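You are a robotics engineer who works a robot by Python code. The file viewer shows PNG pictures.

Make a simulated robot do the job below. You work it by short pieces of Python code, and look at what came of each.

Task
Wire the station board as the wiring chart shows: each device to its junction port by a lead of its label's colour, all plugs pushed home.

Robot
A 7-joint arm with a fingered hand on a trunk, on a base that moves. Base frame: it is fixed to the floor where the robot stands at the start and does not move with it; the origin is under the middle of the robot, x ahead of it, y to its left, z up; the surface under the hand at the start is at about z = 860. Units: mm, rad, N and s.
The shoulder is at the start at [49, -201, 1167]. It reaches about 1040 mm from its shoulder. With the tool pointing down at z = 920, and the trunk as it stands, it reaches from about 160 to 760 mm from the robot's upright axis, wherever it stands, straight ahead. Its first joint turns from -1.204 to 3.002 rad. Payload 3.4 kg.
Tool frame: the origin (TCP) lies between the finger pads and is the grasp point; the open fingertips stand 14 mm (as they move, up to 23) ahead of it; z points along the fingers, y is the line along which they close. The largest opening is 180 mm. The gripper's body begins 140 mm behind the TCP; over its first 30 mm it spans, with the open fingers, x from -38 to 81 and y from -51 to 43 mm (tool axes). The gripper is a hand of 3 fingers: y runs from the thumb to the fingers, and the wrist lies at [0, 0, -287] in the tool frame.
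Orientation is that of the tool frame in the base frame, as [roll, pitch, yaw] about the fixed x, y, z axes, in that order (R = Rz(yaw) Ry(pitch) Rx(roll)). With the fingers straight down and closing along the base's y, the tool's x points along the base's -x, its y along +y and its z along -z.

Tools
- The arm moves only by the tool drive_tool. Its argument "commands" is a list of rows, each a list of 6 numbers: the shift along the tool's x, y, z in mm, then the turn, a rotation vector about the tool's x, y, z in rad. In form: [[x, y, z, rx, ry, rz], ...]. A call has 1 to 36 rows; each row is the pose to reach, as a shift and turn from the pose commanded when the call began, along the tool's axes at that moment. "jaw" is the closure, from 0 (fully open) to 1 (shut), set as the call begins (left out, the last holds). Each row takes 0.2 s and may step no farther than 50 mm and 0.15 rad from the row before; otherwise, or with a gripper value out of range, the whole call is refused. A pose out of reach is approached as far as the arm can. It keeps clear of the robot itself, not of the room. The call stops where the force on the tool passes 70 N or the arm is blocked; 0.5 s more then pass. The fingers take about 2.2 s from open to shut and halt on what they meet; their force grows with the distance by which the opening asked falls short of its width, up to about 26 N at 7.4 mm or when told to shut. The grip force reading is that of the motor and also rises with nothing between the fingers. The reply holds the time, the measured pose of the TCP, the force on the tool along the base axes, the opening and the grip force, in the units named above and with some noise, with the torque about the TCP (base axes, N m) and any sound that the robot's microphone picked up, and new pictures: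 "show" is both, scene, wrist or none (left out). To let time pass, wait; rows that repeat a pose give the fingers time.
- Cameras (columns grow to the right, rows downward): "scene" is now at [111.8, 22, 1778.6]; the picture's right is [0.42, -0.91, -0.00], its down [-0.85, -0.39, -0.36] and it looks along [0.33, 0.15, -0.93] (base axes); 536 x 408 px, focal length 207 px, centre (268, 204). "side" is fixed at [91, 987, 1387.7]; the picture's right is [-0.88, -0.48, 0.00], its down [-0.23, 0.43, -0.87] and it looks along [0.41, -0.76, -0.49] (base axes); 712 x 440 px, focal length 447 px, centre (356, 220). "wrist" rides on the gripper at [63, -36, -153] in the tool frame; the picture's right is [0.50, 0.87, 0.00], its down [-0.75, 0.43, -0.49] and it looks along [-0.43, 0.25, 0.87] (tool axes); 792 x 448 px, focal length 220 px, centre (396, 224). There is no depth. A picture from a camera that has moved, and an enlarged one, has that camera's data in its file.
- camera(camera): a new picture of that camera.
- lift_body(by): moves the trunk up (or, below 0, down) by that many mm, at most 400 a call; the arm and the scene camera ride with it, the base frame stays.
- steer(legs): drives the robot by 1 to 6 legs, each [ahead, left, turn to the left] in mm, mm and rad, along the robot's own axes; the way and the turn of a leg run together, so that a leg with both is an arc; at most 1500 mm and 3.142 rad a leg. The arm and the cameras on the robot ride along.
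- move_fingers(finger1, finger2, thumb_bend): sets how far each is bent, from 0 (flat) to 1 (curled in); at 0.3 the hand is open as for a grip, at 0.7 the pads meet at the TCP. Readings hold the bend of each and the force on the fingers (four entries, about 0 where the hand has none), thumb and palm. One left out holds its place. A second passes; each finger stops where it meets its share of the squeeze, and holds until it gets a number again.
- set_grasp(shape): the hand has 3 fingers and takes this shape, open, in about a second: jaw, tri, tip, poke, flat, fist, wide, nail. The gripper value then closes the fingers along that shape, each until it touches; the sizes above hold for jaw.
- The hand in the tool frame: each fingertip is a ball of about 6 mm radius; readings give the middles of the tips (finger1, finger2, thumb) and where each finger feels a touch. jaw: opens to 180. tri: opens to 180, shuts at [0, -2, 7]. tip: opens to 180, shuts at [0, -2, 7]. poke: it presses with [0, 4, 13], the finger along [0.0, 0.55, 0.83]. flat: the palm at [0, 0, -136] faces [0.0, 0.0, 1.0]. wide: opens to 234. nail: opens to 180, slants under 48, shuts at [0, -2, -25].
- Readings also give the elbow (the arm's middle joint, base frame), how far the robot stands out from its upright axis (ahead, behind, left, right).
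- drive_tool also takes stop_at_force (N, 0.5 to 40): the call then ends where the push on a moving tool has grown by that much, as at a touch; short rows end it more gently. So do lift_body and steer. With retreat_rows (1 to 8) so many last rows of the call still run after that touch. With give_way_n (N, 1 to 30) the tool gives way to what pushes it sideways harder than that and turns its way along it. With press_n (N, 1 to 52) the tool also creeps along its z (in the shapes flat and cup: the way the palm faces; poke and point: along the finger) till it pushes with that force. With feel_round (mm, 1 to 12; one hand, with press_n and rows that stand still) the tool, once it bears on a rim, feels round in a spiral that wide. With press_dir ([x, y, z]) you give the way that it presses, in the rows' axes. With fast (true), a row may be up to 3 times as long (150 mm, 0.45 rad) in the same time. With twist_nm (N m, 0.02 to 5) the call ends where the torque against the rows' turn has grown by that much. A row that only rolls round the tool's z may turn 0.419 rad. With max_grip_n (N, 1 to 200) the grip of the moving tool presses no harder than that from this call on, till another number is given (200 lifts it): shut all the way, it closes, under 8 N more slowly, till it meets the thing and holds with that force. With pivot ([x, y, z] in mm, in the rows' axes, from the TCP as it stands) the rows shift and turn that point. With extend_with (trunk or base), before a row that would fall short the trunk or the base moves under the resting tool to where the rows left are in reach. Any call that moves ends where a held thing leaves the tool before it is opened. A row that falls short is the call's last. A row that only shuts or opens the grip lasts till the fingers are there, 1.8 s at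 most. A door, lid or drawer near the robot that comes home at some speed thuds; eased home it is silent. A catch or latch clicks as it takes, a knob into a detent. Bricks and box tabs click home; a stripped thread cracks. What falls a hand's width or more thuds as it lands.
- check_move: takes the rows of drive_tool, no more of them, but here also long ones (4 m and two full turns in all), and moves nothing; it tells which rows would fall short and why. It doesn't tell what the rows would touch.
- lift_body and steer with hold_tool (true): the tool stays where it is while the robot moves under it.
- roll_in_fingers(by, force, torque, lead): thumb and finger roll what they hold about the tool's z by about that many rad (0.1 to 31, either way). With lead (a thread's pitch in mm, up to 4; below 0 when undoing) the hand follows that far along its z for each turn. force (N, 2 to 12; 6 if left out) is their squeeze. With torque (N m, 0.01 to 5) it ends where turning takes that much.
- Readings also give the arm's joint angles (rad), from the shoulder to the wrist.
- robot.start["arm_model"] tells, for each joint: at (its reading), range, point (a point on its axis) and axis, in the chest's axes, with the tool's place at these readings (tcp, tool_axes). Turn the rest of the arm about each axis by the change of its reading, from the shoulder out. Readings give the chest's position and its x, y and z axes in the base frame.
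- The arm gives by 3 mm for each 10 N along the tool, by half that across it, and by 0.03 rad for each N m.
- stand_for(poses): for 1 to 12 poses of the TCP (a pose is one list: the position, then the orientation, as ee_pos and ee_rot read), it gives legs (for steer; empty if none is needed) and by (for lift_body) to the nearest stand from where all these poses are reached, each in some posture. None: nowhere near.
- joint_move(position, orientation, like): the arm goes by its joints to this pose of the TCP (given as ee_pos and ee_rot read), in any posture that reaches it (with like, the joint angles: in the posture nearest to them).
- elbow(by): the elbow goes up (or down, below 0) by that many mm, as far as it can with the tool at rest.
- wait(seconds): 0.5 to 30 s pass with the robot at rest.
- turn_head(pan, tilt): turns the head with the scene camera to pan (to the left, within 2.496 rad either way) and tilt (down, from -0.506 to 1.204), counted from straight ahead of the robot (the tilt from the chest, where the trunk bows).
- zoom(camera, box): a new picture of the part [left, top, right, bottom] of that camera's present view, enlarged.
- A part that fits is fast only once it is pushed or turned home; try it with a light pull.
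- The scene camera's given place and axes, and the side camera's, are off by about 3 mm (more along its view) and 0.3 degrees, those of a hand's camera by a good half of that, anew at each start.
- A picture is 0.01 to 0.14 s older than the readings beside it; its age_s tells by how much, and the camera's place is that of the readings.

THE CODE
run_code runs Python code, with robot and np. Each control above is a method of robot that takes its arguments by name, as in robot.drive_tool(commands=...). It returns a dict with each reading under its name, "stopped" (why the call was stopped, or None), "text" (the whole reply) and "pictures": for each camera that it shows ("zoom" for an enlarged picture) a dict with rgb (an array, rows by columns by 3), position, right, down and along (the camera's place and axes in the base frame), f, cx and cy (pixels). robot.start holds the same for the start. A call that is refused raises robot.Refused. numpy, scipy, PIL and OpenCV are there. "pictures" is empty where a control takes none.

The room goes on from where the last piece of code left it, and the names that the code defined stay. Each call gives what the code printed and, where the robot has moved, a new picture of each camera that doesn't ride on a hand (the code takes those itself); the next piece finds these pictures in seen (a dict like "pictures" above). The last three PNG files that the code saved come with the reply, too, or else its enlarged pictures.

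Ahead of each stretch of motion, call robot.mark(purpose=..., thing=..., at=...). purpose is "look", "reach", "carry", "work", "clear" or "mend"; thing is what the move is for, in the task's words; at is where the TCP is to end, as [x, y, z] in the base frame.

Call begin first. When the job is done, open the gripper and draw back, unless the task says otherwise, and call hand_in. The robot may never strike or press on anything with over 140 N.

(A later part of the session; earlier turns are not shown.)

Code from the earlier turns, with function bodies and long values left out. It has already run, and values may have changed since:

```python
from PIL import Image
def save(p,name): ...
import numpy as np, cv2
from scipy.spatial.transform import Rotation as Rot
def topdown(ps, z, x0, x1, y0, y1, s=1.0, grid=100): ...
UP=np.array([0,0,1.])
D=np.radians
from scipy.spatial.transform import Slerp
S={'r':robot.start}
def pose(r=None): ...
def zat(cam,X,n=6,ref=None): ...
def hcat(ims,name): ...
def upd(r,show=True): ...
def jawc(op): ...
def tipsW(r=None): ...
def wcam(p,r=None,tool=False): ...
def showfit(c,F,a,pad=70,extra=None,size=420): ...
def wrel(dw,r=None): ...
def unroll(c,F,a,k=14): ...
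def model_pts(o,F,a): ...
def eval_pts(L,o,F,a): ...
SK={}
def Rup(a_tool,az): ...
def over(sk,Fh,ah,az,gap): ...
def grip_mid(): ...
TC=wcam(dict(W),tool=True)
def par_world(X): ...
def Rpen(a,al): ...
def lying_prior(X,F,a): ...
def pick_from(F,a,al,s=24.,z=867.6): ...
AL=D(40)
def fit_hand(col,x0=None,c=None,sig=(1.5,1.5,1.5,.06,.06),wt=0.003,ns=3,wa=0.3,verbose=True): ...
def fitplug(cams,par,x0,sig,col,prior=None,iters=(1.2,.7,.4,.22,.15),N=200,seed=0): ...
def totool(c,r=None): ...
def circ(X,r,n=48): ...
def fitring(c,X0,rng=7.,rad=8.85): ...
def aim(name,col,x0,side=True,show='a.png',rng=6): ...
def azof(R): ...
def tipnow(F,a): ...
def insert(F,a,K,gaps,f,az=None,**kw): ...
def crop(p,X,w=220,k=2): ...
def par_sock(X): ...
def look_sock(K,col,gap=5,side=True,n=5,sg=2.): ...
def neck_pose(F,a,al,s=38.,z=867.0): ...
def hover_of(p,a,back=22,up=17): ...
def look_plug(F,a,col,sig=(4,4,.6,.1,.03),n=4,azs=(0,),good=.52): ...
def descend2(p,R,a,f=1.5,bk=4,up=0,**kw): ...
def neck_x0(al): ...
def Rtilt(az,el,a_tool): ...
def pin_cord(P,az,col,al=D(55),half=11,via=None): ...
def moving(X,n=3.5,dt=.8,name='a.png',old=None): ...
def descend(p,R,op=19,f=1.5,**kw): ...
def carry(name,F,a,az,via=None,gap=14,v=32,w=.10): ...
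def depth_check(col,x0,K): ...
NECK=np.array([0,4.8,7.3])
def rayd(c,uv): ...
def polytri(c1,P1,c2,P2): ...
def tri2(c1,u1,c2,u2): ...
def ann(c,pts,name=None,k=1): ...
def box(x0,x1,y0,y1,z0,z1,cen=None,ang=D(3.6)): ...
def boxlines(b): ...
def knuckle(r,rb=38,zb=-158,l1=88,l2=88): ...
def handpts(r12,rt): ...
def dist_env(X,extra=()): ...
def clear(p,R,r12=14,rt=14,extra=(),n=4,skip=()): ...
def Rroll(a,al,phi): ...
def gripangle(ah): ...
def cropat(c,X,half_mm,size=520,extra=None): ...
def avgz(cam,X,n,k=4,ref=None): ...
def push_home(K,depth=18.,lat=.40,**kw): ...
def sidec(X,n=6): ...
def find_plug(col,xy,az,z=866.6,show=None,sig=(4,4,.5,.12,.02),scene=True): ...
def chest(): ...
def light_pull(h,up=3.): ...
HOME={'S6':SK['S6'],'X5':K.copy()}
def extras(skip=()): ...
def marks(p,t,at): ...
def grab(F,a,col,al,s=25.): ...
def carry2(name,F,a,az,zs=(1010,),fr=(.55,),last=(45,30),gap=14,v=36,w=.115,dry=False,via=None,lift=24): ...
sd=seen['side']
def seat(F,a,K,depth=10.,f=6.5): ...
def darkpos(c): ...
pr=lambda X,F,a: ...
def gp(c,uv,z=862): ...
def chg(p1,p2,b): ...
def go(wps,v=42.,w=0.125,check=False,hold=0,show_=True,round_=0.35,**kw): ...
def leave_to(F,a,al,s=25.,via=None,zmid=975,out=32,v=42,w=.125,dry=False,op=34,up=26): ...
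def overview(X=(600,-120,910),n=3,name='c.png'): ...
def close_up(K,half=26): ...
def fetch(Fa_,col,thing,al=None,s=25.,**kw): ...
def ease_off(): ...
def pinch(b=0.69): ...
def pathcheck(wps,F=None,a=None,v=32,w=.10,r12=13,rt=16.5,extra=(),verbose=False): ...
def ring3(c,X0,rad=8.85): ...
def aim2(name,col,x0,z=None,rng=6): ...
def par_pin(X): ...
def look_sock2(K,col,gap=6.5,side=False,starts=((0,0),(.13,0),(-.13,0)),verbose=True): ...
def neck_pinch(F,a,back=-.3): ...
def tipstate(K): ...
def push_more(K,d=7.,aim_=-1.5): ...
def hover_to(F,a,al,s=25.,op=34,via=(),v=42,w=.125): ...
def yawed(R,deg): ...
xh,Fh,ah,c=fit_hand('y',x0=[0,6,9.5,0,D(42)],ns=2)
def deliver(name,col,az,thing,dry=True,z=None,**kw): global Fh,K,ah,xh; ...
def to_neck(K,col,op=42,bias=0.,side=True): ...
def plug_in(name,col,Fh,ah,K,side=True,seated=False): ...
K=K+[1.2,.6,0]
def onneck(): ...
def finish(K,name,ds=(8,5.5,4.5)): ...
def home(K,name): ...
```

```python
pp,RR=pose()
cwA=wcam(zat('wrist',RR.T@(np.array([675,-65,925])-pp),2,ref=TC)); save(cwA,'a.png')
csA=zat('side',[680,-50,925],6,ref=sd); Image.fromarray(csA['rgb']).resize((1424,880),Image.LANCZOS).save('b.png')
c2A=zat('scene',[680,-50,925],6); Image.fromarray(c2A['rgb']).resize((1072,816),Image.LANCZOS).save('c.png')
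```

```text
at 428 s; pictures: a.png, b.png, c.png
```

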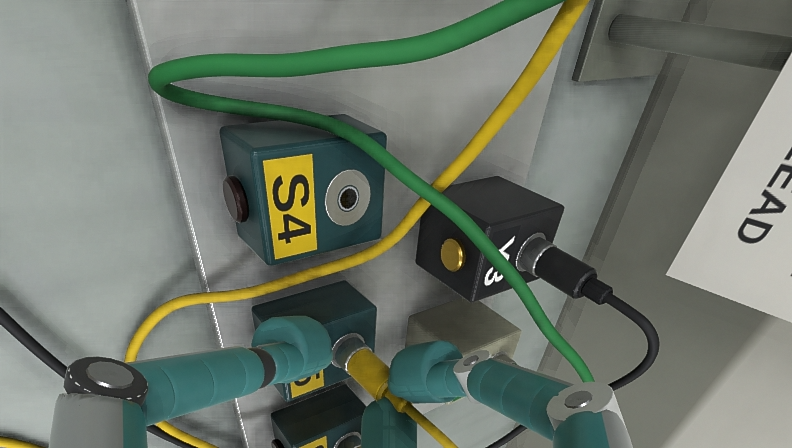

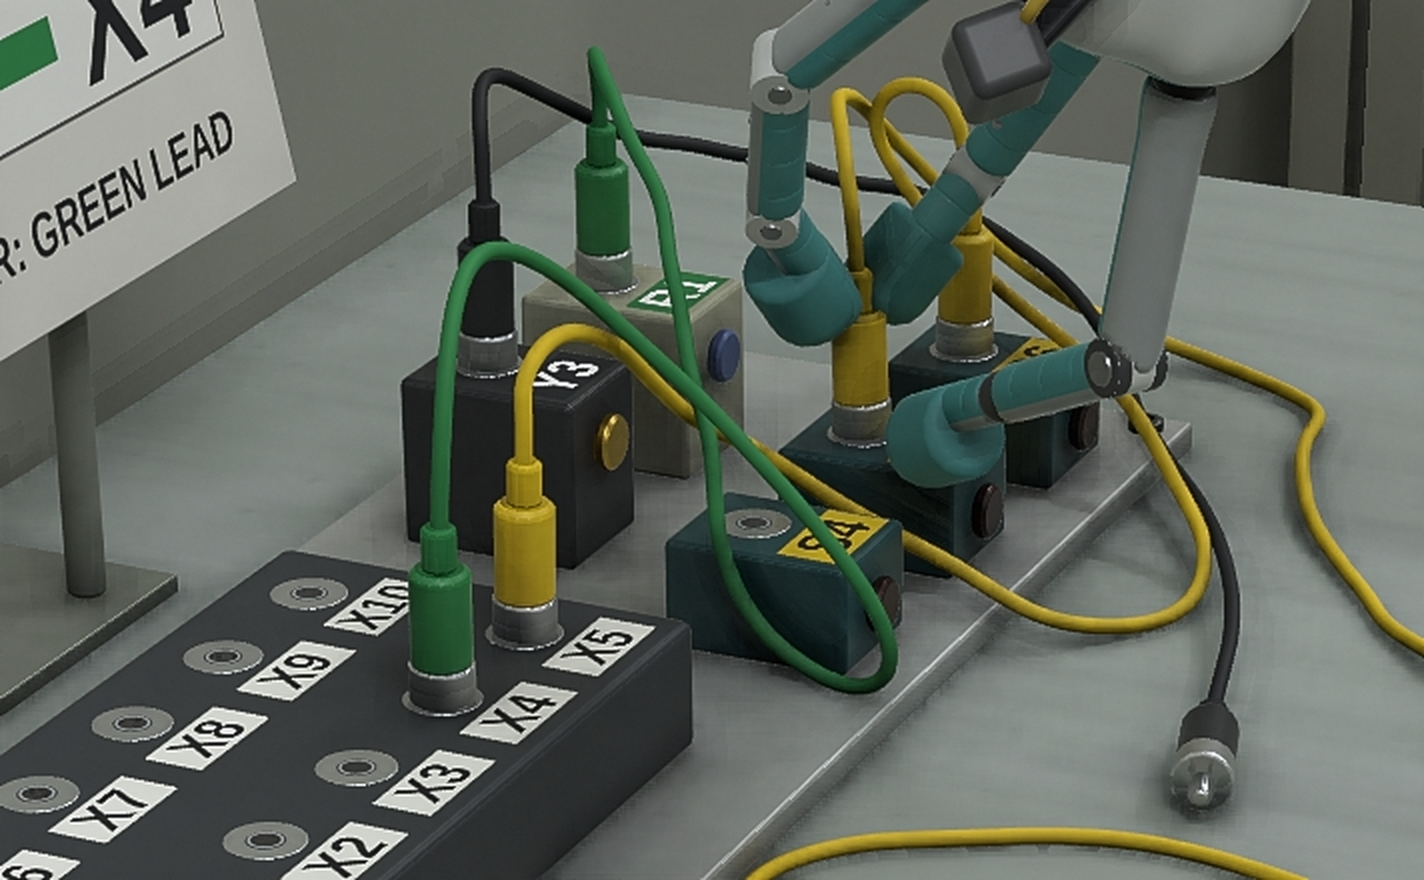

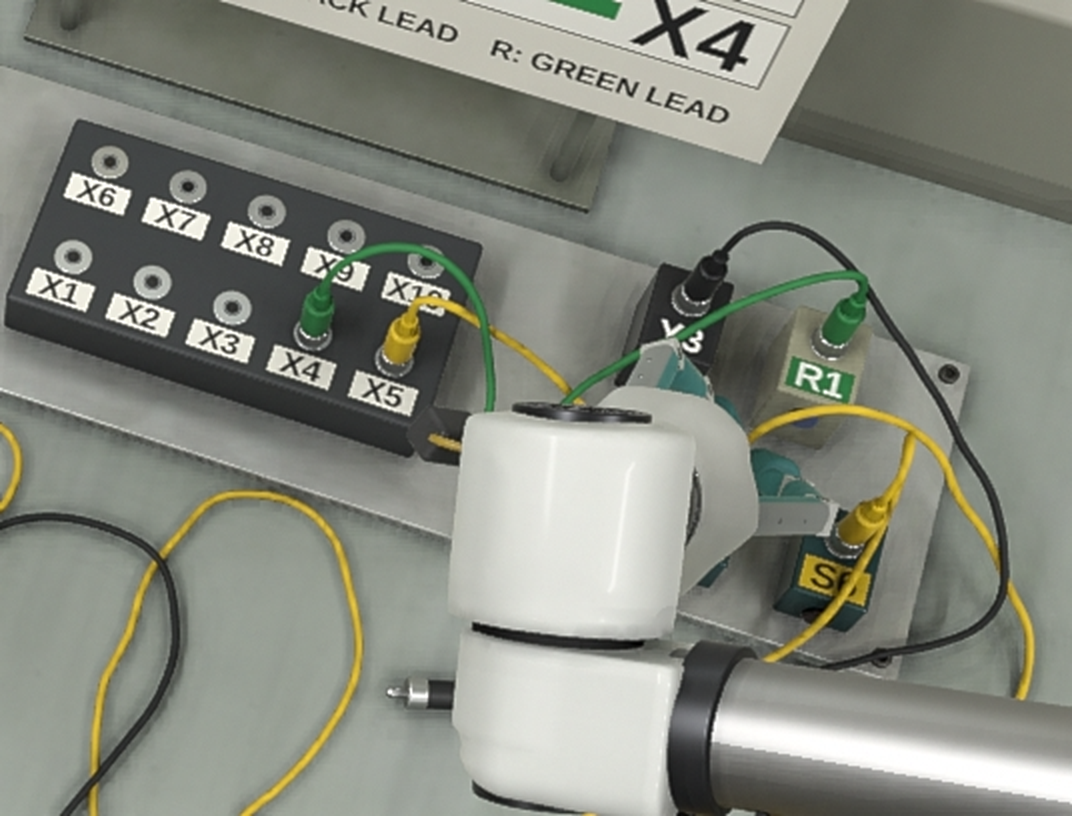

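```python
print(cwA['position'])
g1s=np.array([(597,55),(620,110),(660,200),(675,290),(700,400),(713,480),(722,560),(760,630),(810,672),(860,685)])/2
o1=polytri(cwA,[(585,375),(545,320),(490,250),(435,197),(385,157),(335,125),(280,113),(210,103),(160,88)],csA,g1s)
g2s=np.array([(860,685),(888,660),(875,610),(830,540),(760,462),(700,400),(620,325),(560,272),(500,250),(465,270),(448,380)])/2
o2=polytri(cwA,[(160,72),(230,65),(320,61),(400,50),(470,28),(530,3)],csA,g2s)
ys=np.array([(524,450),(530,365),(580,332),(620,350),(690,412),(770,462),(850,510),(940,558),(1020,605),(1100,625),(1180,612),(1203,560)])/2
o3=polytri(cwA,[(570,12),(520,90),(470,155),(430,197),(385,245),(320,272),(250,293),(180,303),(135,345)],csA,ys)
```

```text
[ 590.9   -16.59 1029.56]
(585, 375) [[734.1, -108.0, 973.0, -0.2]]
(545, 320) [[712.8, -86.3, 961.1, -0.1]]
(490, 250) [[697.3, -68.2, 943.6, -0.2]]
(435, 197) [[686.4, -57.6, 927.1, -0.1]]
(385, 157) [[679.7, -51.6, 909.5, -0.1]]
(335, 125) [[672.8, -47.3, 891.5, -0.2]]
(280, 113) [[661.2, -47.1, 877.3, -0.1]]
(210, 103) [[641.5, -45.7, 871.9, -0.1]]
(160, 88) [[627.7, -42.1, 873.9, -6.9]]
(160, 72) [[626.3, -37.3, 883.0, -0.0], [625.8, -37.0, 885.1, 0.1]]
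(230, 65) [[634.9, -31.8, 909.5, 0.0]]
(320, 61) [[648.4, -28.4, 925.5, 0.1]]
(400, 50) [[659.4, -24.4, 938.0, 0.3]]
(470, 28) [[667.3, -19.6, 948.4, 0.3]]
(530, 3) [[673.1, -15.1, 956.1, 0.1]]
(570, 12) [[709.4, -15.0, 936.7, 0.2], [683.5, -15.4, 957.0, -0.0]]
(520, 90) [[686.2, -28.6, 947.9, -0.1]]
(470, 155) [[687.6, -44.5, 936.0, -0.3]]
(430, 197) [[686.4, -58.3, 924.9, -0.3]]
(385, 245) [[683.2, -78.3, 910.4, -0.3]]
(320, 272) [[666.7, -92.3, 895.0, -0.0]]
(250, 293) [[644.5, -103.0, 881.4, -0.2]]
(180, 303) [[621.1, -107.2, 871.5, -0.1]]
(135, 345) [[602.7, -124.0, 866.2, -0.1]]
at 428 s; pictures: none, as the robot has not moved
```

```python
ims=[]
P6=find_plug('y',(390,-8),200,show=ims); hcat(ims,'c.png')
marks('clear','plug in S5',pose()[0]+UP*8); r=ease_off()
xh,Fh,ah,ga=fetch(P6,'y','yellow lead for S4, first plug',zmid=985)
```

```text
y mid [387.2 -10.1 866.5] az 203.5 el 1.2 sc 1.21 [4.7 2.3]
t 429.2 stop: None | p [674.6, -128.4, 933.4] F [1.1, 0.2, -1.0] M [0.01, -0.01, -0.02] open 17.5 grip 4.7 
   ff [4.2, 3.7, 0.0, 0.0, 0.0, 0.0] tips [[6.9, 4.6, 7.5], [-7.2, 5.7, 6.8], [-0.2, -27.4, 8.0]] q [1.531, 0.545, -2.138, 2.039, 0.644, -1.429, 2.278]
   >> ['touch: [[3.8, 3.8, 7.3], [-5.5, 4.6, 6.3], -]', "joints allow a turn about the tool's z of: [2.443, -5.585]"]
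t 433.9 stop: None | p [405.8, 4.9, 900.5] F [0.4, -0.1, -0.4] M [0.0, -0.02, -0.03] open 34.3 grip 0.1 
   ff [0.0, 0.1, 0.0, 0.0, 0.0, 0.0] tips [[20.5, 11.6, 6.7], [-21.0, 11.9, 6.7], [0.2, -23.6, 6.5]] q [1.353, 0.091, -1.861, 1.414, 2.089, -1.768, 0.927]
   >> ["joints allow a turn about the tool's z of: [2.443, -4.014]"]
plug mid [386.15  -7.59 866.62] az/el [204.24   1.51] sc 0.64 1
t 436.9 stop: stopped in row 13: the force on the tool changed by as much as was asked; the commanded pose now lies on the row's line, as far along as the tool got | p [394.7, -5.1, 877.5] F [-0.1, 0.6, 2.0] M [0.0, 0.03, -0.01] open 19.1 grip 0.1 
   ff [1.2, 1.0, 0.0, 0.0, 0.1, 0.0] tips [[12.5, 6.9, 6.6], [-13.9, 7.9, 6.3], [-0.3, -16.0, 7.0]] q [1.333, 0.101, -1.899, 1.435, 2.07, -1.726, 0.915]
   >> ['touch: [[10.9, 10.4, 14.2], [-10.8, 10.7, 14.7], -]', "joints allow a turn about the tool's z of: [2.443, -4.014]", "stopped in row 13: the force on the tool changed by as much as was asked; the commanded pose now lies on the row's line, as far along as the tool got"]
tips [[389.0, 6.1, 868.0], [400.6, -17.7, 867.4]]
t 437.9 stop: None | p [394.7, -4.5, 878.7] F [-0.7, 0.4, 1.2] M [0.03, 0.0, 0.02] open 20.6 grip 0.1 
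   ff [0.2, 0.0, 0.0, 0.0, 0.0, 0.1] tips [[13.8, 8.6, 8.4], [-13.5, 9.2, 7.3], [-0.3, -16.0, 7.0]] q [1.335, 0.101, -1.897, 1.436, 2.072, -1.728, 0.916]
   >> ['touch: [[12.2, 12.8, 15.0], -, -]', "joints allow a turn about the tool's z of: [2.443, -4.014]"]
t 438.9 stop: None | p [394.7, -4.4, 878.6] F [0.6, -0.9, 0.1] M [0.02, 0.04, -0.01] open 11.1 grip 5.4 
   ff [5.3, 5.0, 0.1, 0.1, 0.1, 0.0] tips [[13.0, 7.4, 8.5], [-9.0, 4.3, 8.0], [-0.3, -16.0, 7.0]] q [1.333, 0.101, -1.897, 1.436, 2.072, -1.728, 0.916]
   >> ['mean force: [0.05, -0.03, 0.01]', 'touch: [[8.0, 7.3, 8.4], [-5.6, 6.5, 9.0], -]']
[[387.8, 6.8, 867.5], [395.3, -14.0, 870.2]]
hand fit [ 1.5   6.56 10.37] yaw/al [-2.27 38.2 ] s_pinch 25.2 high 1.9 sc 0.530 tip [  0.17 -14.14  36.68] others [([-5.1, 31.2], 0.498)]
grip angle (14.7, 22.2)
at 439 s; pictures: scene, side, c.png, b.png, a.png
```

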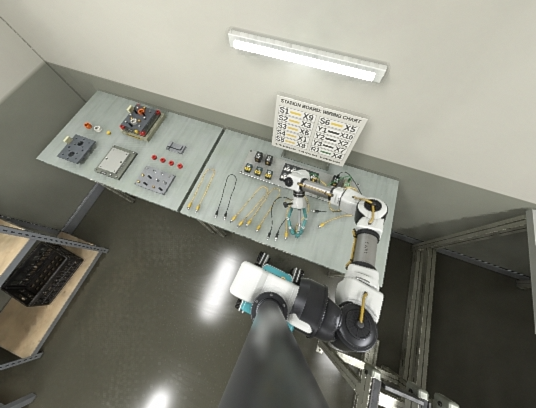

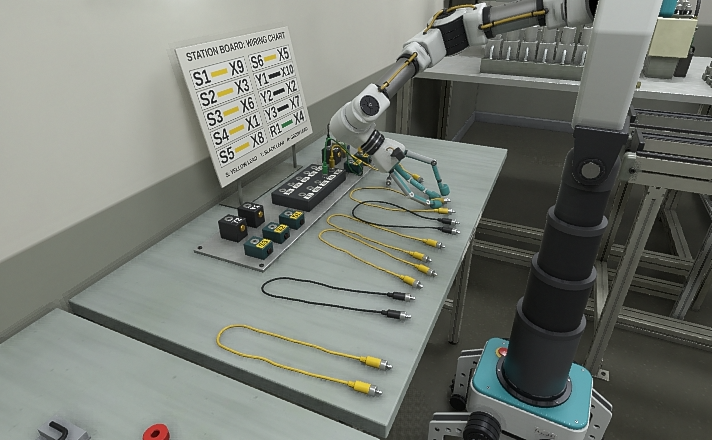

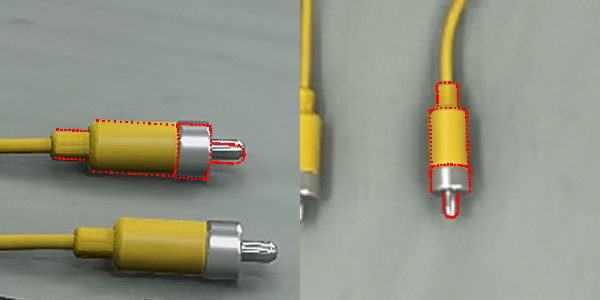

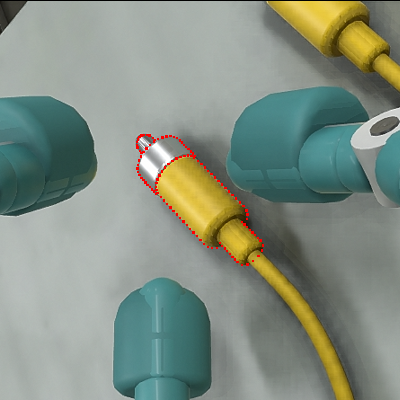

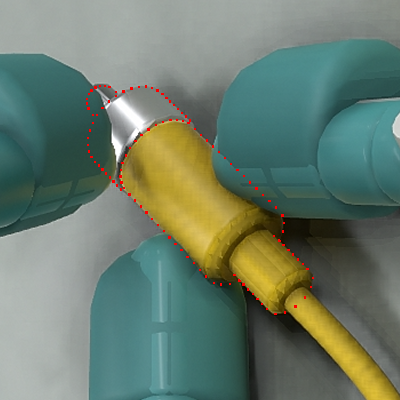

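```python
def pinch(b=0.69):
    m=max(S['r']['finger forces'][:2])
    if m>1.7: upd(robot.drive_tool(commands=[wrel(UP*float(np.clip((m-.9)*1.2,1.,3)))]))
    r=upd(robot.move_fingers(finger1=b,finger2=b)); print(tipsW()[:2].round(1).tolist()); return r
def repinch(col,al,dz=1.5):
    marks('mend','plug: pinch it lower',pose()[0]-UP*dz)
    upd(robot.drive_tool(commands=[wrel([0,0,0]),wrel([0,0,-dz])],jaw=jawc(19)))
    upd(robot.move_fingers(finger1=.69,finger2=.69)); print(tipsW()[:2].round(1).tolist())
    xh,Fh,ah,c=fit_hand(col,x0=[0,6,9.5,0,al],ns=2); ga=gripangle(ah); print('grip angle',ga); showfit(c,Fh,ah,size=400,pad=150).save('a.png'); return xh,Fh,ah,ga
xh,Fh,ah,ga=repinch('y',AL)
SK['S4']=np.array([678.8,-68.0,895.8])
u=np.array([np.cos(D(190)),np.sin(D(190)),0]); SK['S4_']=SK['S4']+u*22
kw=dict(via=[(500,-35,950,.5,.5)],last=(50,18),v=30)
p,R=over(SK['S4'],Fh,ah,D(243),0); print(clear(p,R,27,27,extra=extras(),n=4))
pl=carry2('S4_',Fh,ah,D(243),dry=1,**kw)
```

```text
t 439.9 stop: None | p [393.7, -3.8, 877.6] F [0.1, -0.3, 1.1] M [-0.01, 0.02, 0.0] open 15.3 grip 0.1 
   ff [1.1, 0.1, 0.0, 0.0, 0.0, 0.0] tips [[15.4, 6.9, 9.4], [-12.3, 6.4, 7.8], [0.0, -17.1, 6.3]] q [1.332, 0.101, -1.899, 1.435, 2.07, -1.726, 0.916]
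   >> ['touch: [[13.0, 10.2, 16.2], -, -]', "joints allow a turn about the tool's z of: [2.443, -4.014]"]
t 440.9 stop: None | p [393.7, -3.9, 877.4] F [-0.4, -0.8, 1.0] M [-0.02, 0.01, -0.01] open 9.9 grip 5.9 
   ff [6.1, 5.8, 0.0, 0.0, 0.0, 0.1] tips [[10.8, 7.3, 7.7], [-11.0, 5.8, 7.7], [-0.7, -16.0, 6.6]] q [1.332, 0.101, -1.899, 1.435, 2.07, -1.726, 0.916]
   >> ['mean force: [-0.29, -0.02, 0.4]', 'touch: [[7.4, 7.4, 9.2], [-6.7, 6.1, 7.9], -]']
[[388.2, 5.5, 866.9], [396.2, -14.8, 868.0]]
hand fit [-0.27  6.39  9.62] yaw/al [ 0.65 39.11] s_pinch 25.6 high 1.1 sc 0.517 tip [  0.12 -14.74  35.61] others [([-3.6, 29.5], 0.47)]
grip angle (10.2, 21.9)
[(9.4, 'S4', 'thtip'), (18.0, 'S5', 'th'), (19.2, 'plugS5', 'th'), (35.3, 'Y3', 'f2tip')]
18 rows; [(12.3, 'S4', 'plug', 17), (37.9, 'S5', 'th', 17), (37.9, 'plugS5', 'th', 17), (74.8, 'plate', 'plug', 12)] every row is in reach
at 442 s; pictures: scene, side, a.png
```

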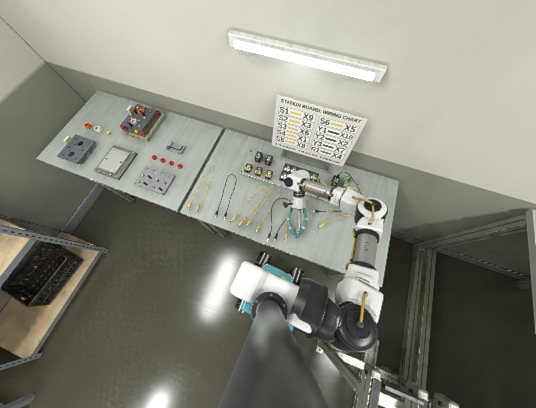

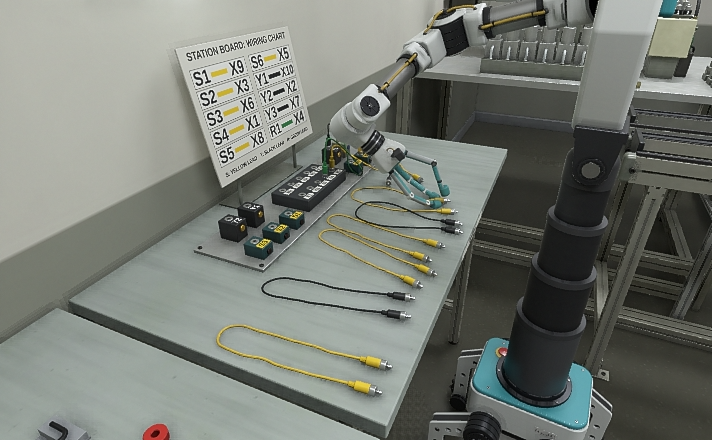

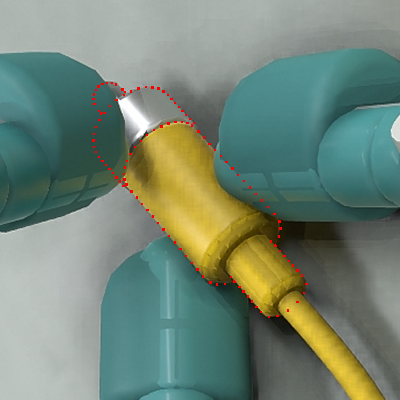

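```python
hcat([topdown([seen['scene']],864,230,680,-60,300,1.8,50),topdown([seen['side']],864,230,680,-60,300,1.8,50)],'a.png')
Image.fromarray(seen['side']['rgb']).crop((310,170,490,290)).resize((1260,840),Image.LANCZOS).save('b.png')
```

```text
at 442 s; pictures: a.png, b.png
```

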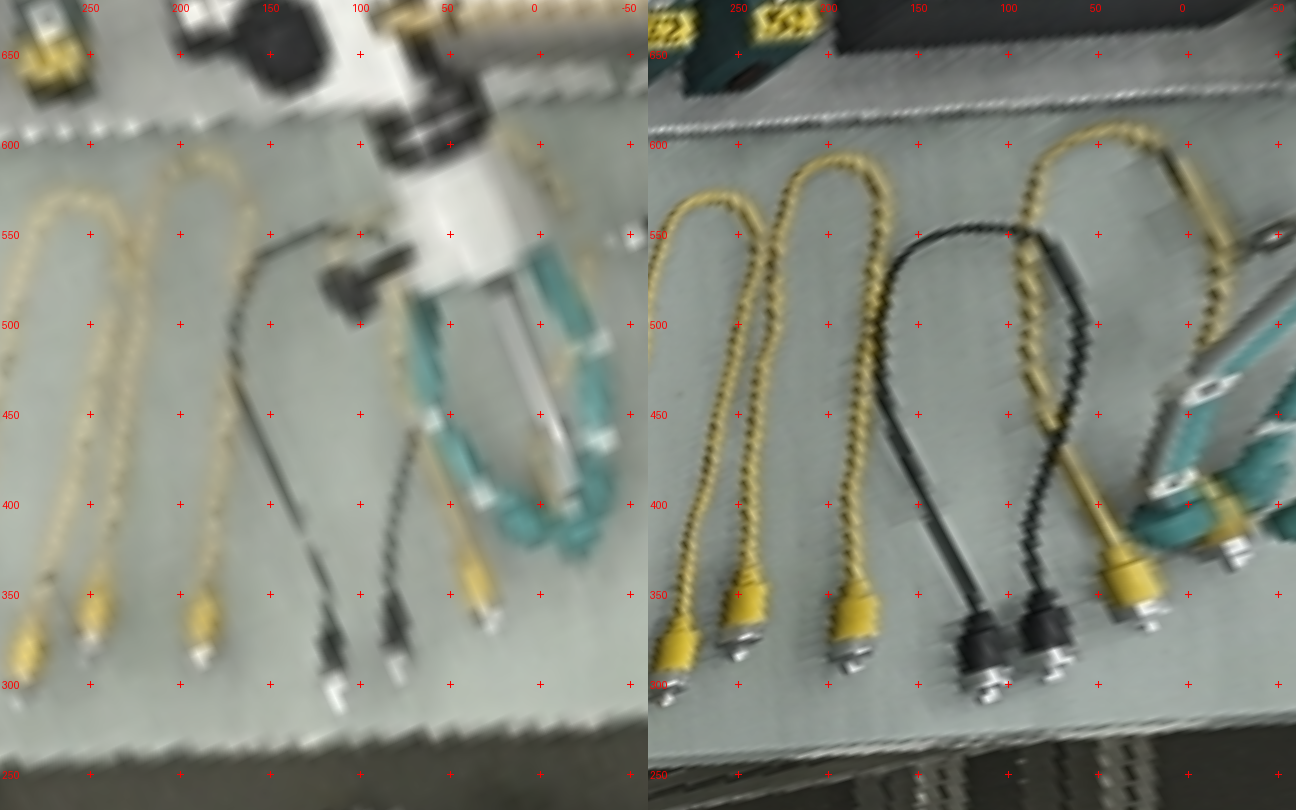

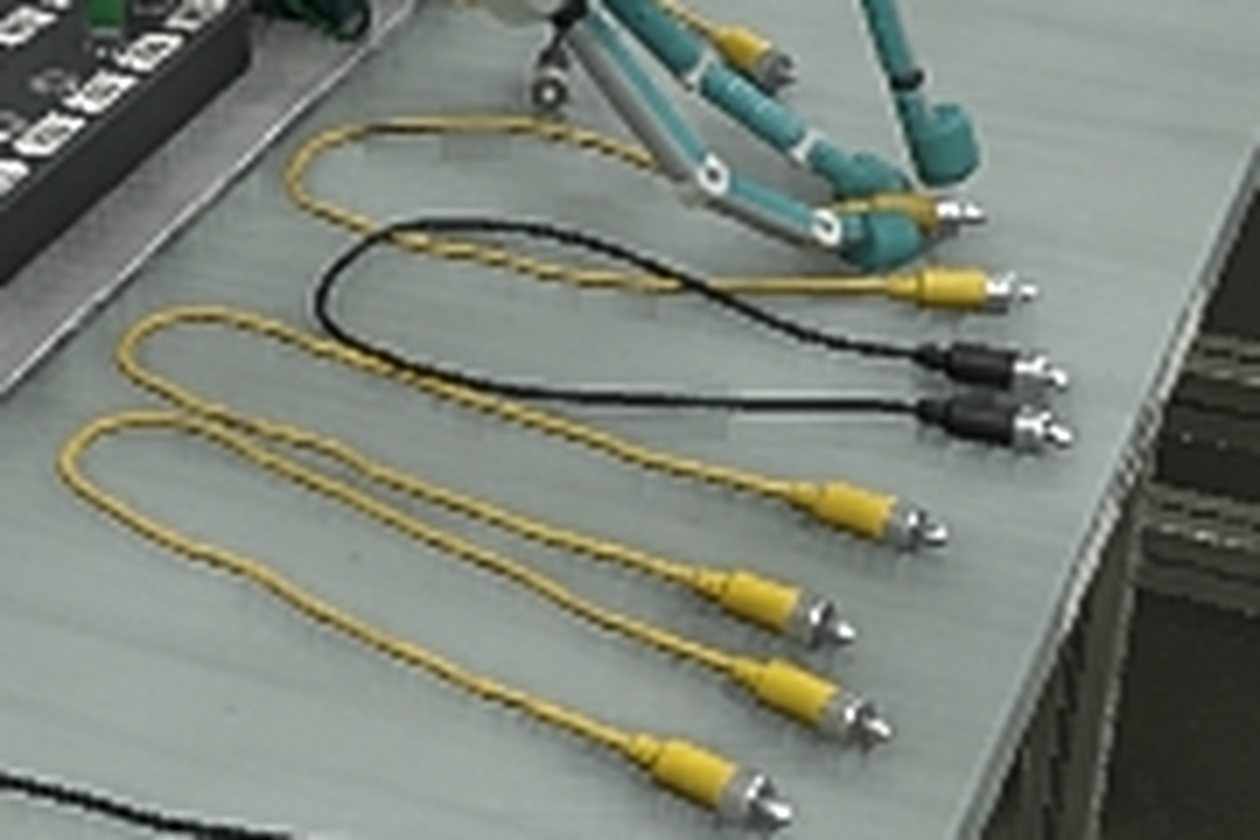

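```python
def mkFa(xy,az): d=np.array([np.cos(D(az)),np.sin(D(az)),0]); return np.array([*xy,866.5])+16*d,-d
def grab_moving(F,a,col,al,s0=20.):
    p,R=pick_from(F,a,al,s=s0,z=867.3); r=descend(p,R,op=20)
    pp,RR=pose(); T=tipsW(); m=(T[0]+T[1])/2; F0=np.array([*(m-24*a)[:2],866.4])
    F,a,sc,c=look_plug(F0,a,col,sig=(3,3,.5,.07,.03),n=5); s=(m-F)@a; print('s',round(s,1))
    if sc>.42 and not 20.5<s<27.5: upd(robot.drive_tool(commands=[wrel(a*(23-s)*.6+UP*.5),wrel(a*(23-s))]))
    r=pinch(); xh,Fh,ah,c=fit_hand(col,x0=[0,6,9.5,0,al],ns=2); ga=gripangle(ah); print('grip angle',ga)
    hcat([showfit(c,Fh,ah,size=400,pad=150)],'a.png'); return xh,Fh,ah,ga
P5=mkFa((317,86),172); pp,RR=pose(); al=D(42)
marks('mend','black lead creeping to the table edge: take its plug',pick_from(*P5,al)[0])
Rm=Slerp([0,1],Rot.from_matrix([RR,pick_from(*P5,al)[1]]))([.5]).as_matrix()[0]
r=hover_to(*P5,al,s=22,via=[(pp+[0,0,3],RR),(pp+[6,3,24],RR),(pp+[-22,45,34],Rm)],v=30)
F,a,sc,c=look_plug(*P5,'k',sig=(8,4,.6,.1,.03)); showfit(c,F,a,size=500,pad=400).save('b.png')
ga=None
if sc>.47 and np.linalg.norm((F-P5[0])[:2])<22:
    xh,Fh,ah,ga=grab_moving(F,a,'k',al)
pc=overview((450,120,870))
```

```text
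t 444.2 stop: None | p [333.8, 90.2, 899.6] F [-0.5, 0.2, -0.1] M [0.03, 0.04, 0.0] open 34.9 grip 0.0 
   ff [0.0, 0.1, 0.1, 0.1, 0.0, 0.0] tips [[20.7, 11.3, 6.6], [-19.7, 12.4, 6.8], [0.4, -23.8, 7.2]] q [1.339, 0.237, -1.831, 1.707, 2.161, -1.314, 1.431]
   >> ["joints allow a turn about the tool's z of: [1.92, -4.538]"]
plug mid [317.75  88.04 865.8 ] az/el [186.12 359.49] sc 0.57 1
t 447.6 stop: stopped in row 11: the force on the tool changed by as much as was asked; the commanded pose now lies on the row's line, as far along as the tool got | p [322.8, 86.8, 878.8] F [-0.6, 0.2, 0.8] M [-0.03, 0.0, 0.0] open 19.9 grip 0.1 
   ff [0.6, 0.4, 0.1, 0.0, 0.1, 0.0] tips [[13.9, 7.6, 7.9], [-14.0, 8.2, 7.2], [0.7, -16.0, 7.3]] q [1.3, 0.113, -1.854, 1.607, 2.112, -1.443, 1.292]
   >> ['touch: [[13.4, 11.8, 13.5], [-12.2, 11.5, 13.6], -]', "joints allow a turn about the tool's z of: [2.094, -4.363]", "stopped in row 11: the force on the tool changed by as much as was asked; the commanded pose now lies on the row's line, as far along as the tool got"]
plug mid [313.25  85.2  866.38] az/el [185.49   0.5 ] sc 0.49 1
s 25.4
t 449.5 stop: None | p [322.7, 86.8, 878.6] F [0.4, 0.8, 0.7] M [0.03, 0.03, -0.02] open 8.0 grip 4.9 
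   ff [5.2, 5.8, 0.0, 0.0, 0.0, 0.1] tips [[10.2, 4.9, 8.2], [-12.2, 5.9, 9.4], [0.7, -16.0, 7.3]] q [1.3, 0.112, -1.855, 1.607, 2.112, -1.445, 1.292]
   >> ['mean force: [-0.24, -0.18, 0.61]', 'touch: [[5.4, 5.2, 7.8], [-7.8, 5.9, 9.7], -]']
[[318.9, 96.7, 869.5], [320.9, 74.4, 867.9]]
hand fit [-1.35  5.44  9.62] yaw/al [ 1.01 39.2 ] s_pinch 24.6 high 0.6 sc 0.446 tip [ -0.77 -15.73  35.58] others [([1.0, 39.2], 0.445)]
grip angle (1.1, 22.5)
at 450 s; pictures: scene, side, b.png, a.png, c.png
```

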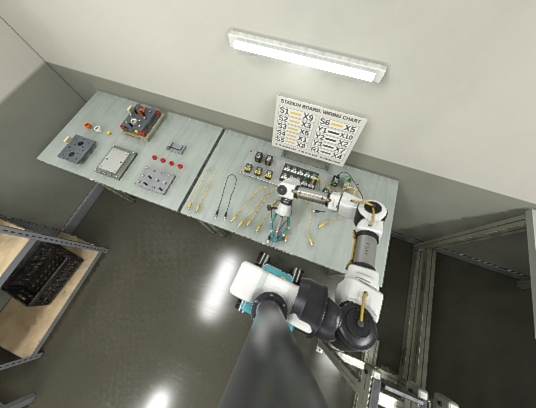

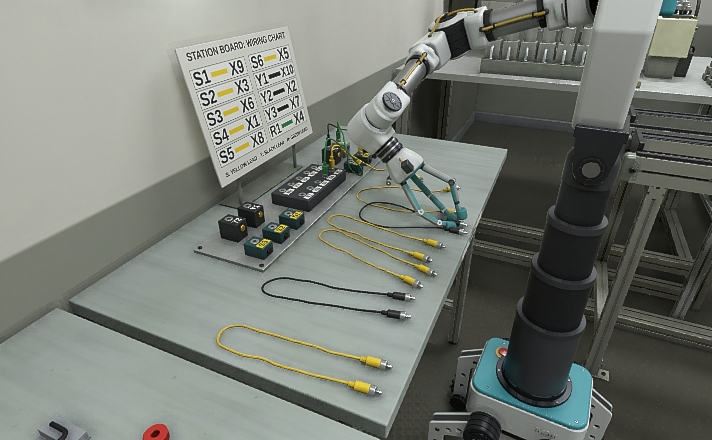

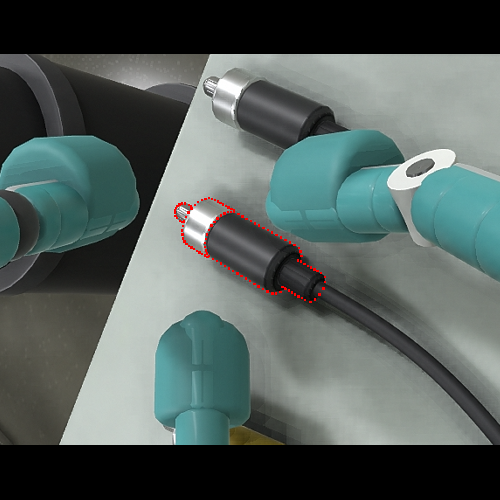

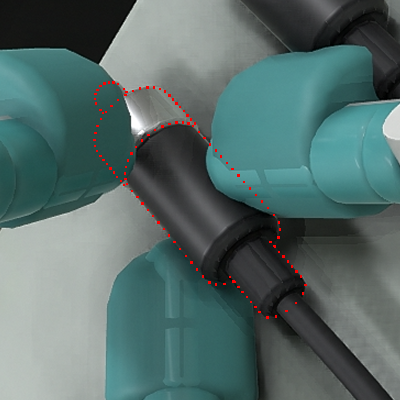

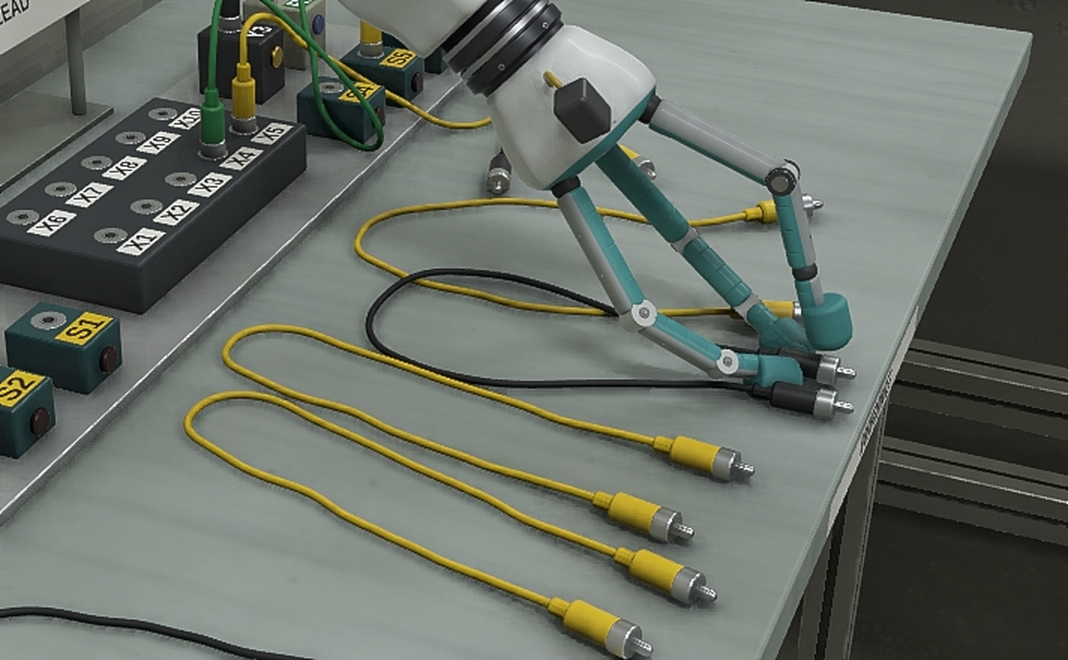

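```python
import inspect
Image.fromarray(seen['side']['rgb']).resize((1424,880),Image.LANCZOS).save('a.png')
Image.fromarray(seen['scene']['rgb']).resize((1072,816),Image.LANCZOS).save('b.png')
```

```text
at 450 s; pictures: a.png, b.png
```

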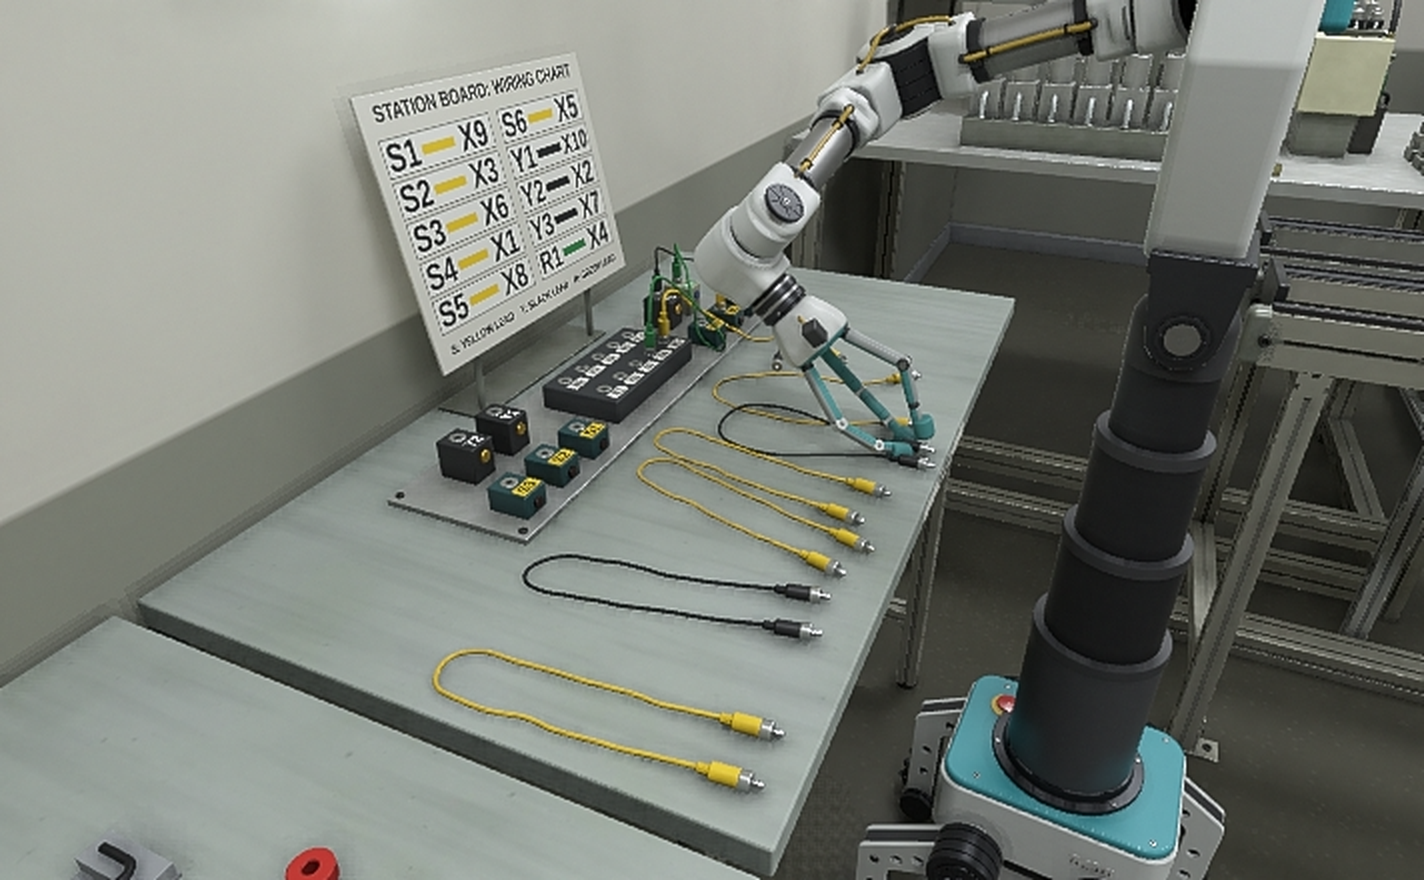

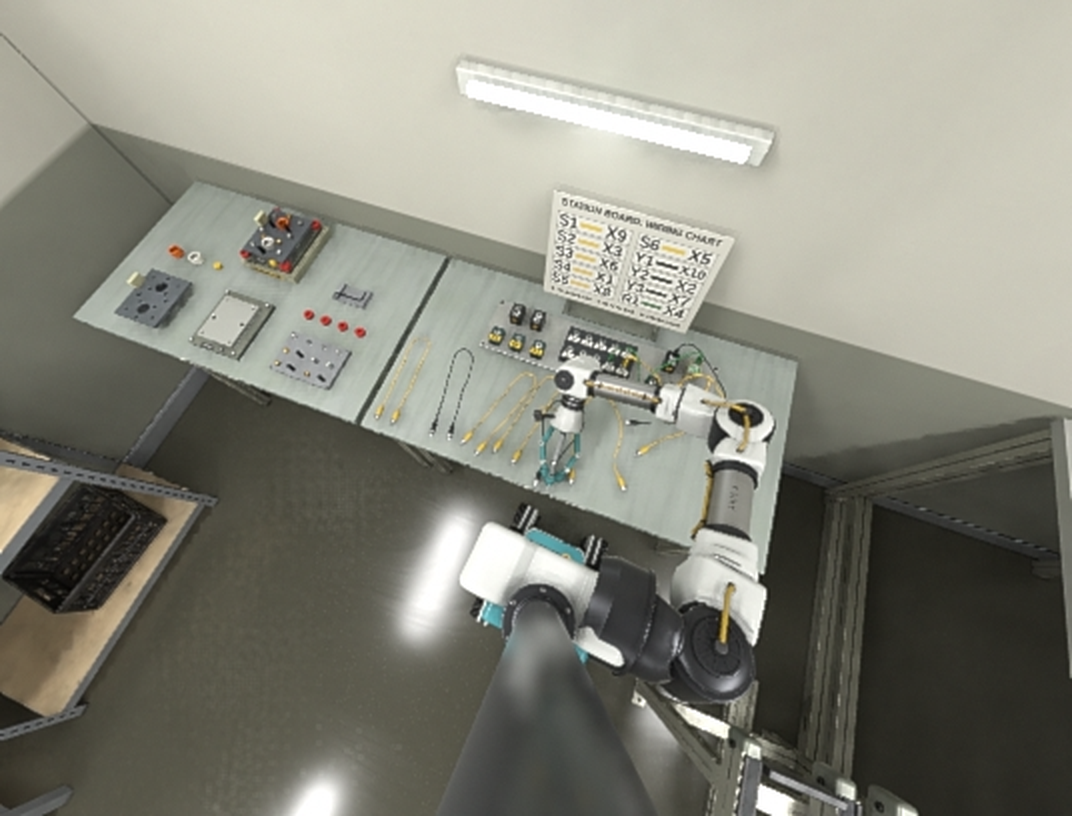

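```python
SK['X2']=np.array([679.,142.3,899.3])
ok=deliver('X2','k',258,'black lead plug',z=899.3,via=[(420,90,1000,.33,.33),(615,100,1085,.8,.85)],last=(14,45))
if ok: pc=overview((480,130,900),3)
```

```text
end clearance [(17.5, 'plugX4', 'th'), (30.8, 'J', 'thtip'), (35.5, 'plugX5', 'th')]
20 rows; [(12.3, 'J', 'plug', 19), (17.3, 'plugX4', 'th', 19), (35.3, 'plugX5', 'th', 19), (169.6, 'plate', 'plug', 10)] every row is in reach
t 454.0 stop: None | p [675.3, 134.3, 951.0] F [0.8, -0.4, 0.1] M [0.0, 0.04, 0.04] open 8.0 grip 5.3 
   ff [5.4, 5.3, 0.0, 0.0, 0.0, 0.1] tips [[10.2, 4.9, 8.2], [-11.9, 8.3, 8.6], [0.7, -16.0, 7.3]] q [1.335, 0.463, -1.691, 1.709, 1.37, -0.695, -0.113]
   >> ['touch: [[5.3, 5.0, 8.5], [-8.3, 6.9, 8.0], -]', "joints allow a turn about the tool's z of: [4.014, -2.793]"]
grip (-8.0, 22.4)
hand fit [([-1.1, 6.7, 9.3], [-2.5, 40.5], [-2.6, -15.1, 34.7], 0.522), ([-1.1, 6.7, 9.2], [-2.7, 40.3], [-2.7, -15.0, 34.8], 0.519)]
ring [679.1 145.9 899.3] 0.9 refined [679.16 145.79 899.3 ] radius 8.97 n 61 -> dz 1.9
tip-socket [ 1.59 -2.17 15.34] axis [-0.06  0.03  1.  ]
at 454 s; pictures: scene, side, a.png, c.png
```

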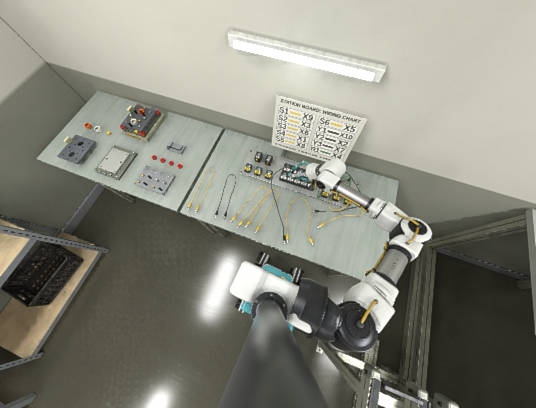

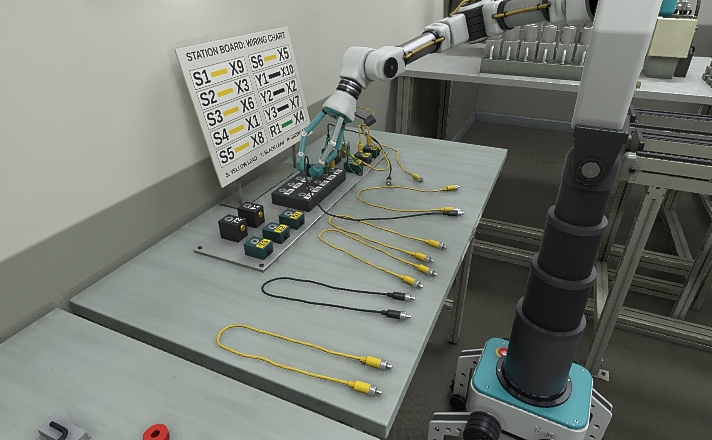

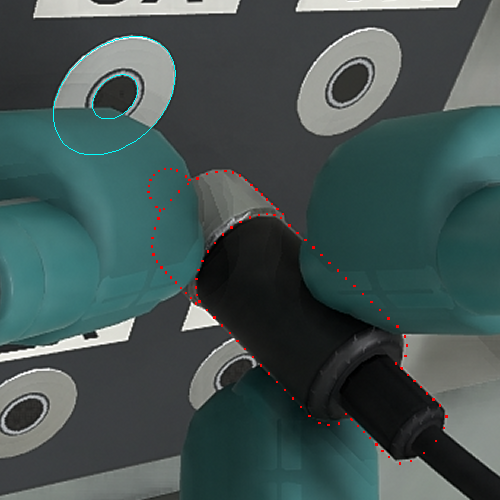

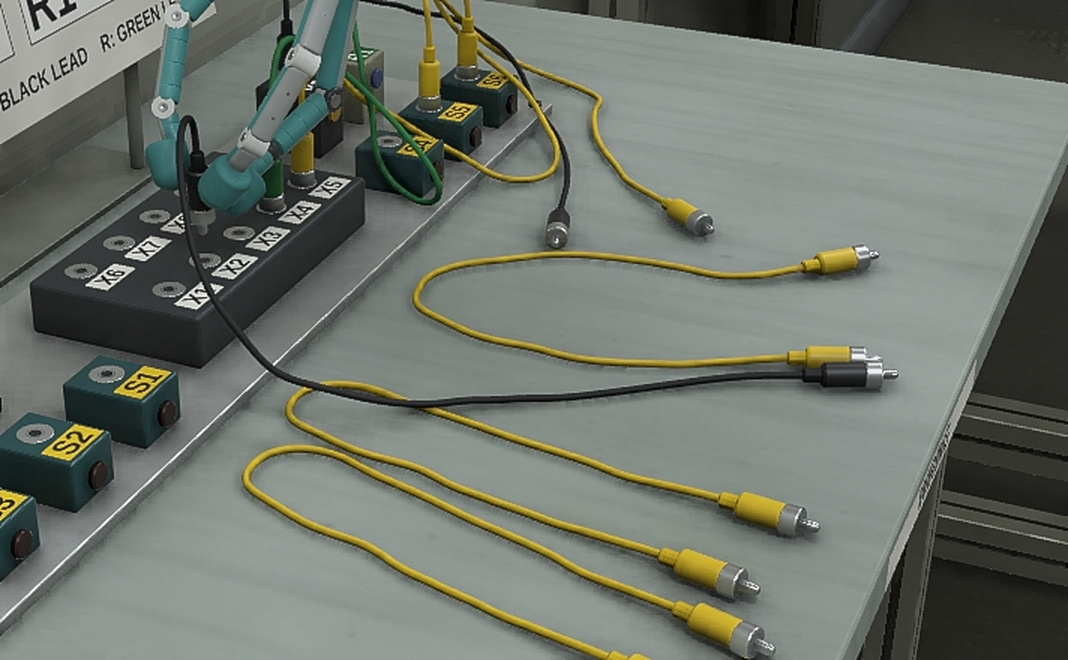

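```python
K=K+np.array([-.3,-.6,0])
sn=plug_in('X2','k',Fh,ah,K)
if sn: ease_off()
pc=overview((480,130,900),3)
```

```text
t 456.3 stop: None | p [675.3, 133.1, 929.9] F [0.2, -0.4, 5.8] M [0.05, -0.01, 0.0] open 9.5 grip 4.7 
   ff [5.6, 5.0, 0.0, 0.0, 0.1, 0.0] tips [[7.2, 7.4, 8.7], [-11.5, 9.8, 9.4], [0.7, -16.0, 7.3]] q [1.293, 0.45, -1.663, 1.634, 1.494, -0.684, -0.234]
   >> ['touch: [[3.9, 7.1, 8.1], [-9.9, 8.3, 8.8], -]', "joints allow a turn about the tool's z of: [3.316, -2.618]"]
tip-socket (rigid) [-0.24 -1.43 -5.64]
  off [-0.4  0.2] gap 6.1 tilt [5.5 0.8] neck-K [ 3.8  0.8 43.9] sc 0.986
grip (-23.7, 18.9)
t 457.7 stop: None | p [677.1, 136.0, 947.4] F [-0.1, -1.2, 0.1] M [-0.03, 0.0, 0.02] open 42.9 grip 0.1 
   ff [0.1, 0.0, 0.0, 0.0, 0.0, 0.1] tips [[24.2, 13.9, 7.0], [-24.3, 14.1, 7.0], [0.2, -26.7, 7.5]] q [1.321, 0.447, -1.665, 1.646, 1.504, -0.7, -0.211]
   >> ["joints allow a turn about the tool's z of: [3.316, -2.793]"]
  off [0.4 0.4] gap 7.4 tilt [2.8 0.5] neck-K [ 2.6  0.8 45.4] sc 1.167
  off [0.3 0.3] gap 7.6 tilt [3.  0.7] neck-K [ 2.7  0.9 45.5] sc 1.165
  off [0.4 0.3] gap 7.4 tilt [3.  0.9] neck-K [ 2.8  1.  45.3] sc 1.163
neck error (tool) [-2.23  1.73  1.68] world [ 2.67  1.89 -0.27]
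t 461.5 stop: None | p [678.7, 137.8, 944.6] F [-1.1, -0.4, -0.4] M [0.0, -0.01, -0.01] open 42.7 grip 0.0 
   ff [0.0, 0.0, 0.0, 0.0, 0.0, 0.0] tips [[24.2, 13.9, 7.0], [-24.3, 14.1, 7.0], [0.2, -26.7, 7.5]] q [1.319, 0.442, -1.663, 1.634, 1.511, -0.702, -0.22]
   >> ["joints allow a turn about the tool's z of: [3.316, -2.618]"]
t 462.9 stop: None | p [679.2, 138.1, 945.8] F [-0.5, 0.8, 2.8] M [0.02, 0.01, -0.01] open 17.7 grip 2.2 
   ff [2.7, 2.6, 0.0, 0.0, 0.0, 0.0] tips [[8.9, 3.9, 7.3], [-7.9, 4.1, 7.2], [0.2, -26.7, 7.5]] q [1.321, 0.44, -1.662, 1.634, 1.511, -0.702, -0.22]
   >> ['mean force: [-0.12, 0.05, 0.14]', 'touch: [[3.5, 3.3, 7.2], [-4.2, 2.6, 7.5], -]']
mid-neck [-1.2  -0.3  -1.47] angle (-9.0, 16.8)
   neck toward thumb -0.8, along x 0.9, height 43.6, gap 16.8, Fz 2.8, Fh -0.7, angle (-9.0, 16.8)
t 464.3 stop: None | p [678.6, 134.5, 939.0] F [1.0, 0.4, 10.5] M [0.1, -0.01, -0.01] open 20.9 grip 9.9 
   ff [9.1, 9.8, 0.0, 0.0, 0.0, 0.0] tips [[8.6, 7.9, 7.6], [-7.1, 8.5, 6.7], [0.2, -26.7, 7.5]] q [1.306, 0.445, -1.662, 1.63, 1.506, -0.689, -0.234]
   >> ['touch: [[4.8, 6.5, 7.3], [-2.9, 6.3, 6.7], -]', "joints allow a turn about the tool's z of: [3.316, -2.618]"]
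   neck toward thumb -0.3, along x 0.4, height 39.7, gap 15.7, Fz 10.5, Fh -0.6, angle (-19.9, 15.7)
t 465.6 stop: None | p [677.0, 134.9, 933.7] F [0.0, 0.7, 12.6] M [0.17, 0.0, -0.01] open 22.6 grip 10.2 
   ff [10.3, 10.9, 0.0, 0.0, 0.0, 0.0] tips [[8.1, 9.0, 6.3], [-6.5, 9.4, 7.2], [0.2, -26.7, 7.5]] q [1.295, 0.447, -1.662, 1.627, 1.501, -0.679, -0.241]
   >> ['touch: [[5.2, 7.0, 7.1], [-3.0, 7.8, 6.3], -]', "joints allow a turn about the tool's z of: [3.316, -2.618]", 'heard: snap']
   neck toward thumb -0.8, along x 1.9, height 35.4, gap 14.6, Fz 12.6, Fh -0.7, angle (-23.4, 14.6)
X2 SNAP
t 466.4 stop: None | p [677.3, 135.1, 937.2] F [0.4, 1.3, 2.4] M [0.01, 0.0, 0.01] open 21.3 grip 5.3 
   ff [5.0, 5.0, 0.0, 0.0, 0.0, 0.1] tips [[9.5, 8.6, 8.2], [-6.5, 8.2, 6.9], [0.2, -26.7, 7.5]] q [1.302, 0.445, -1.66, 1.632, 1.501, -0.696, -0.229]
   >> ['touch: [[5.8, 6.3, 6.9], [-3.5, 6.2, 6.4], -]', "joints allow a turn about the tool's z of: [3.316, -2.618]"]
at 466 s; pictures: scene, side, a.png, c.png
```

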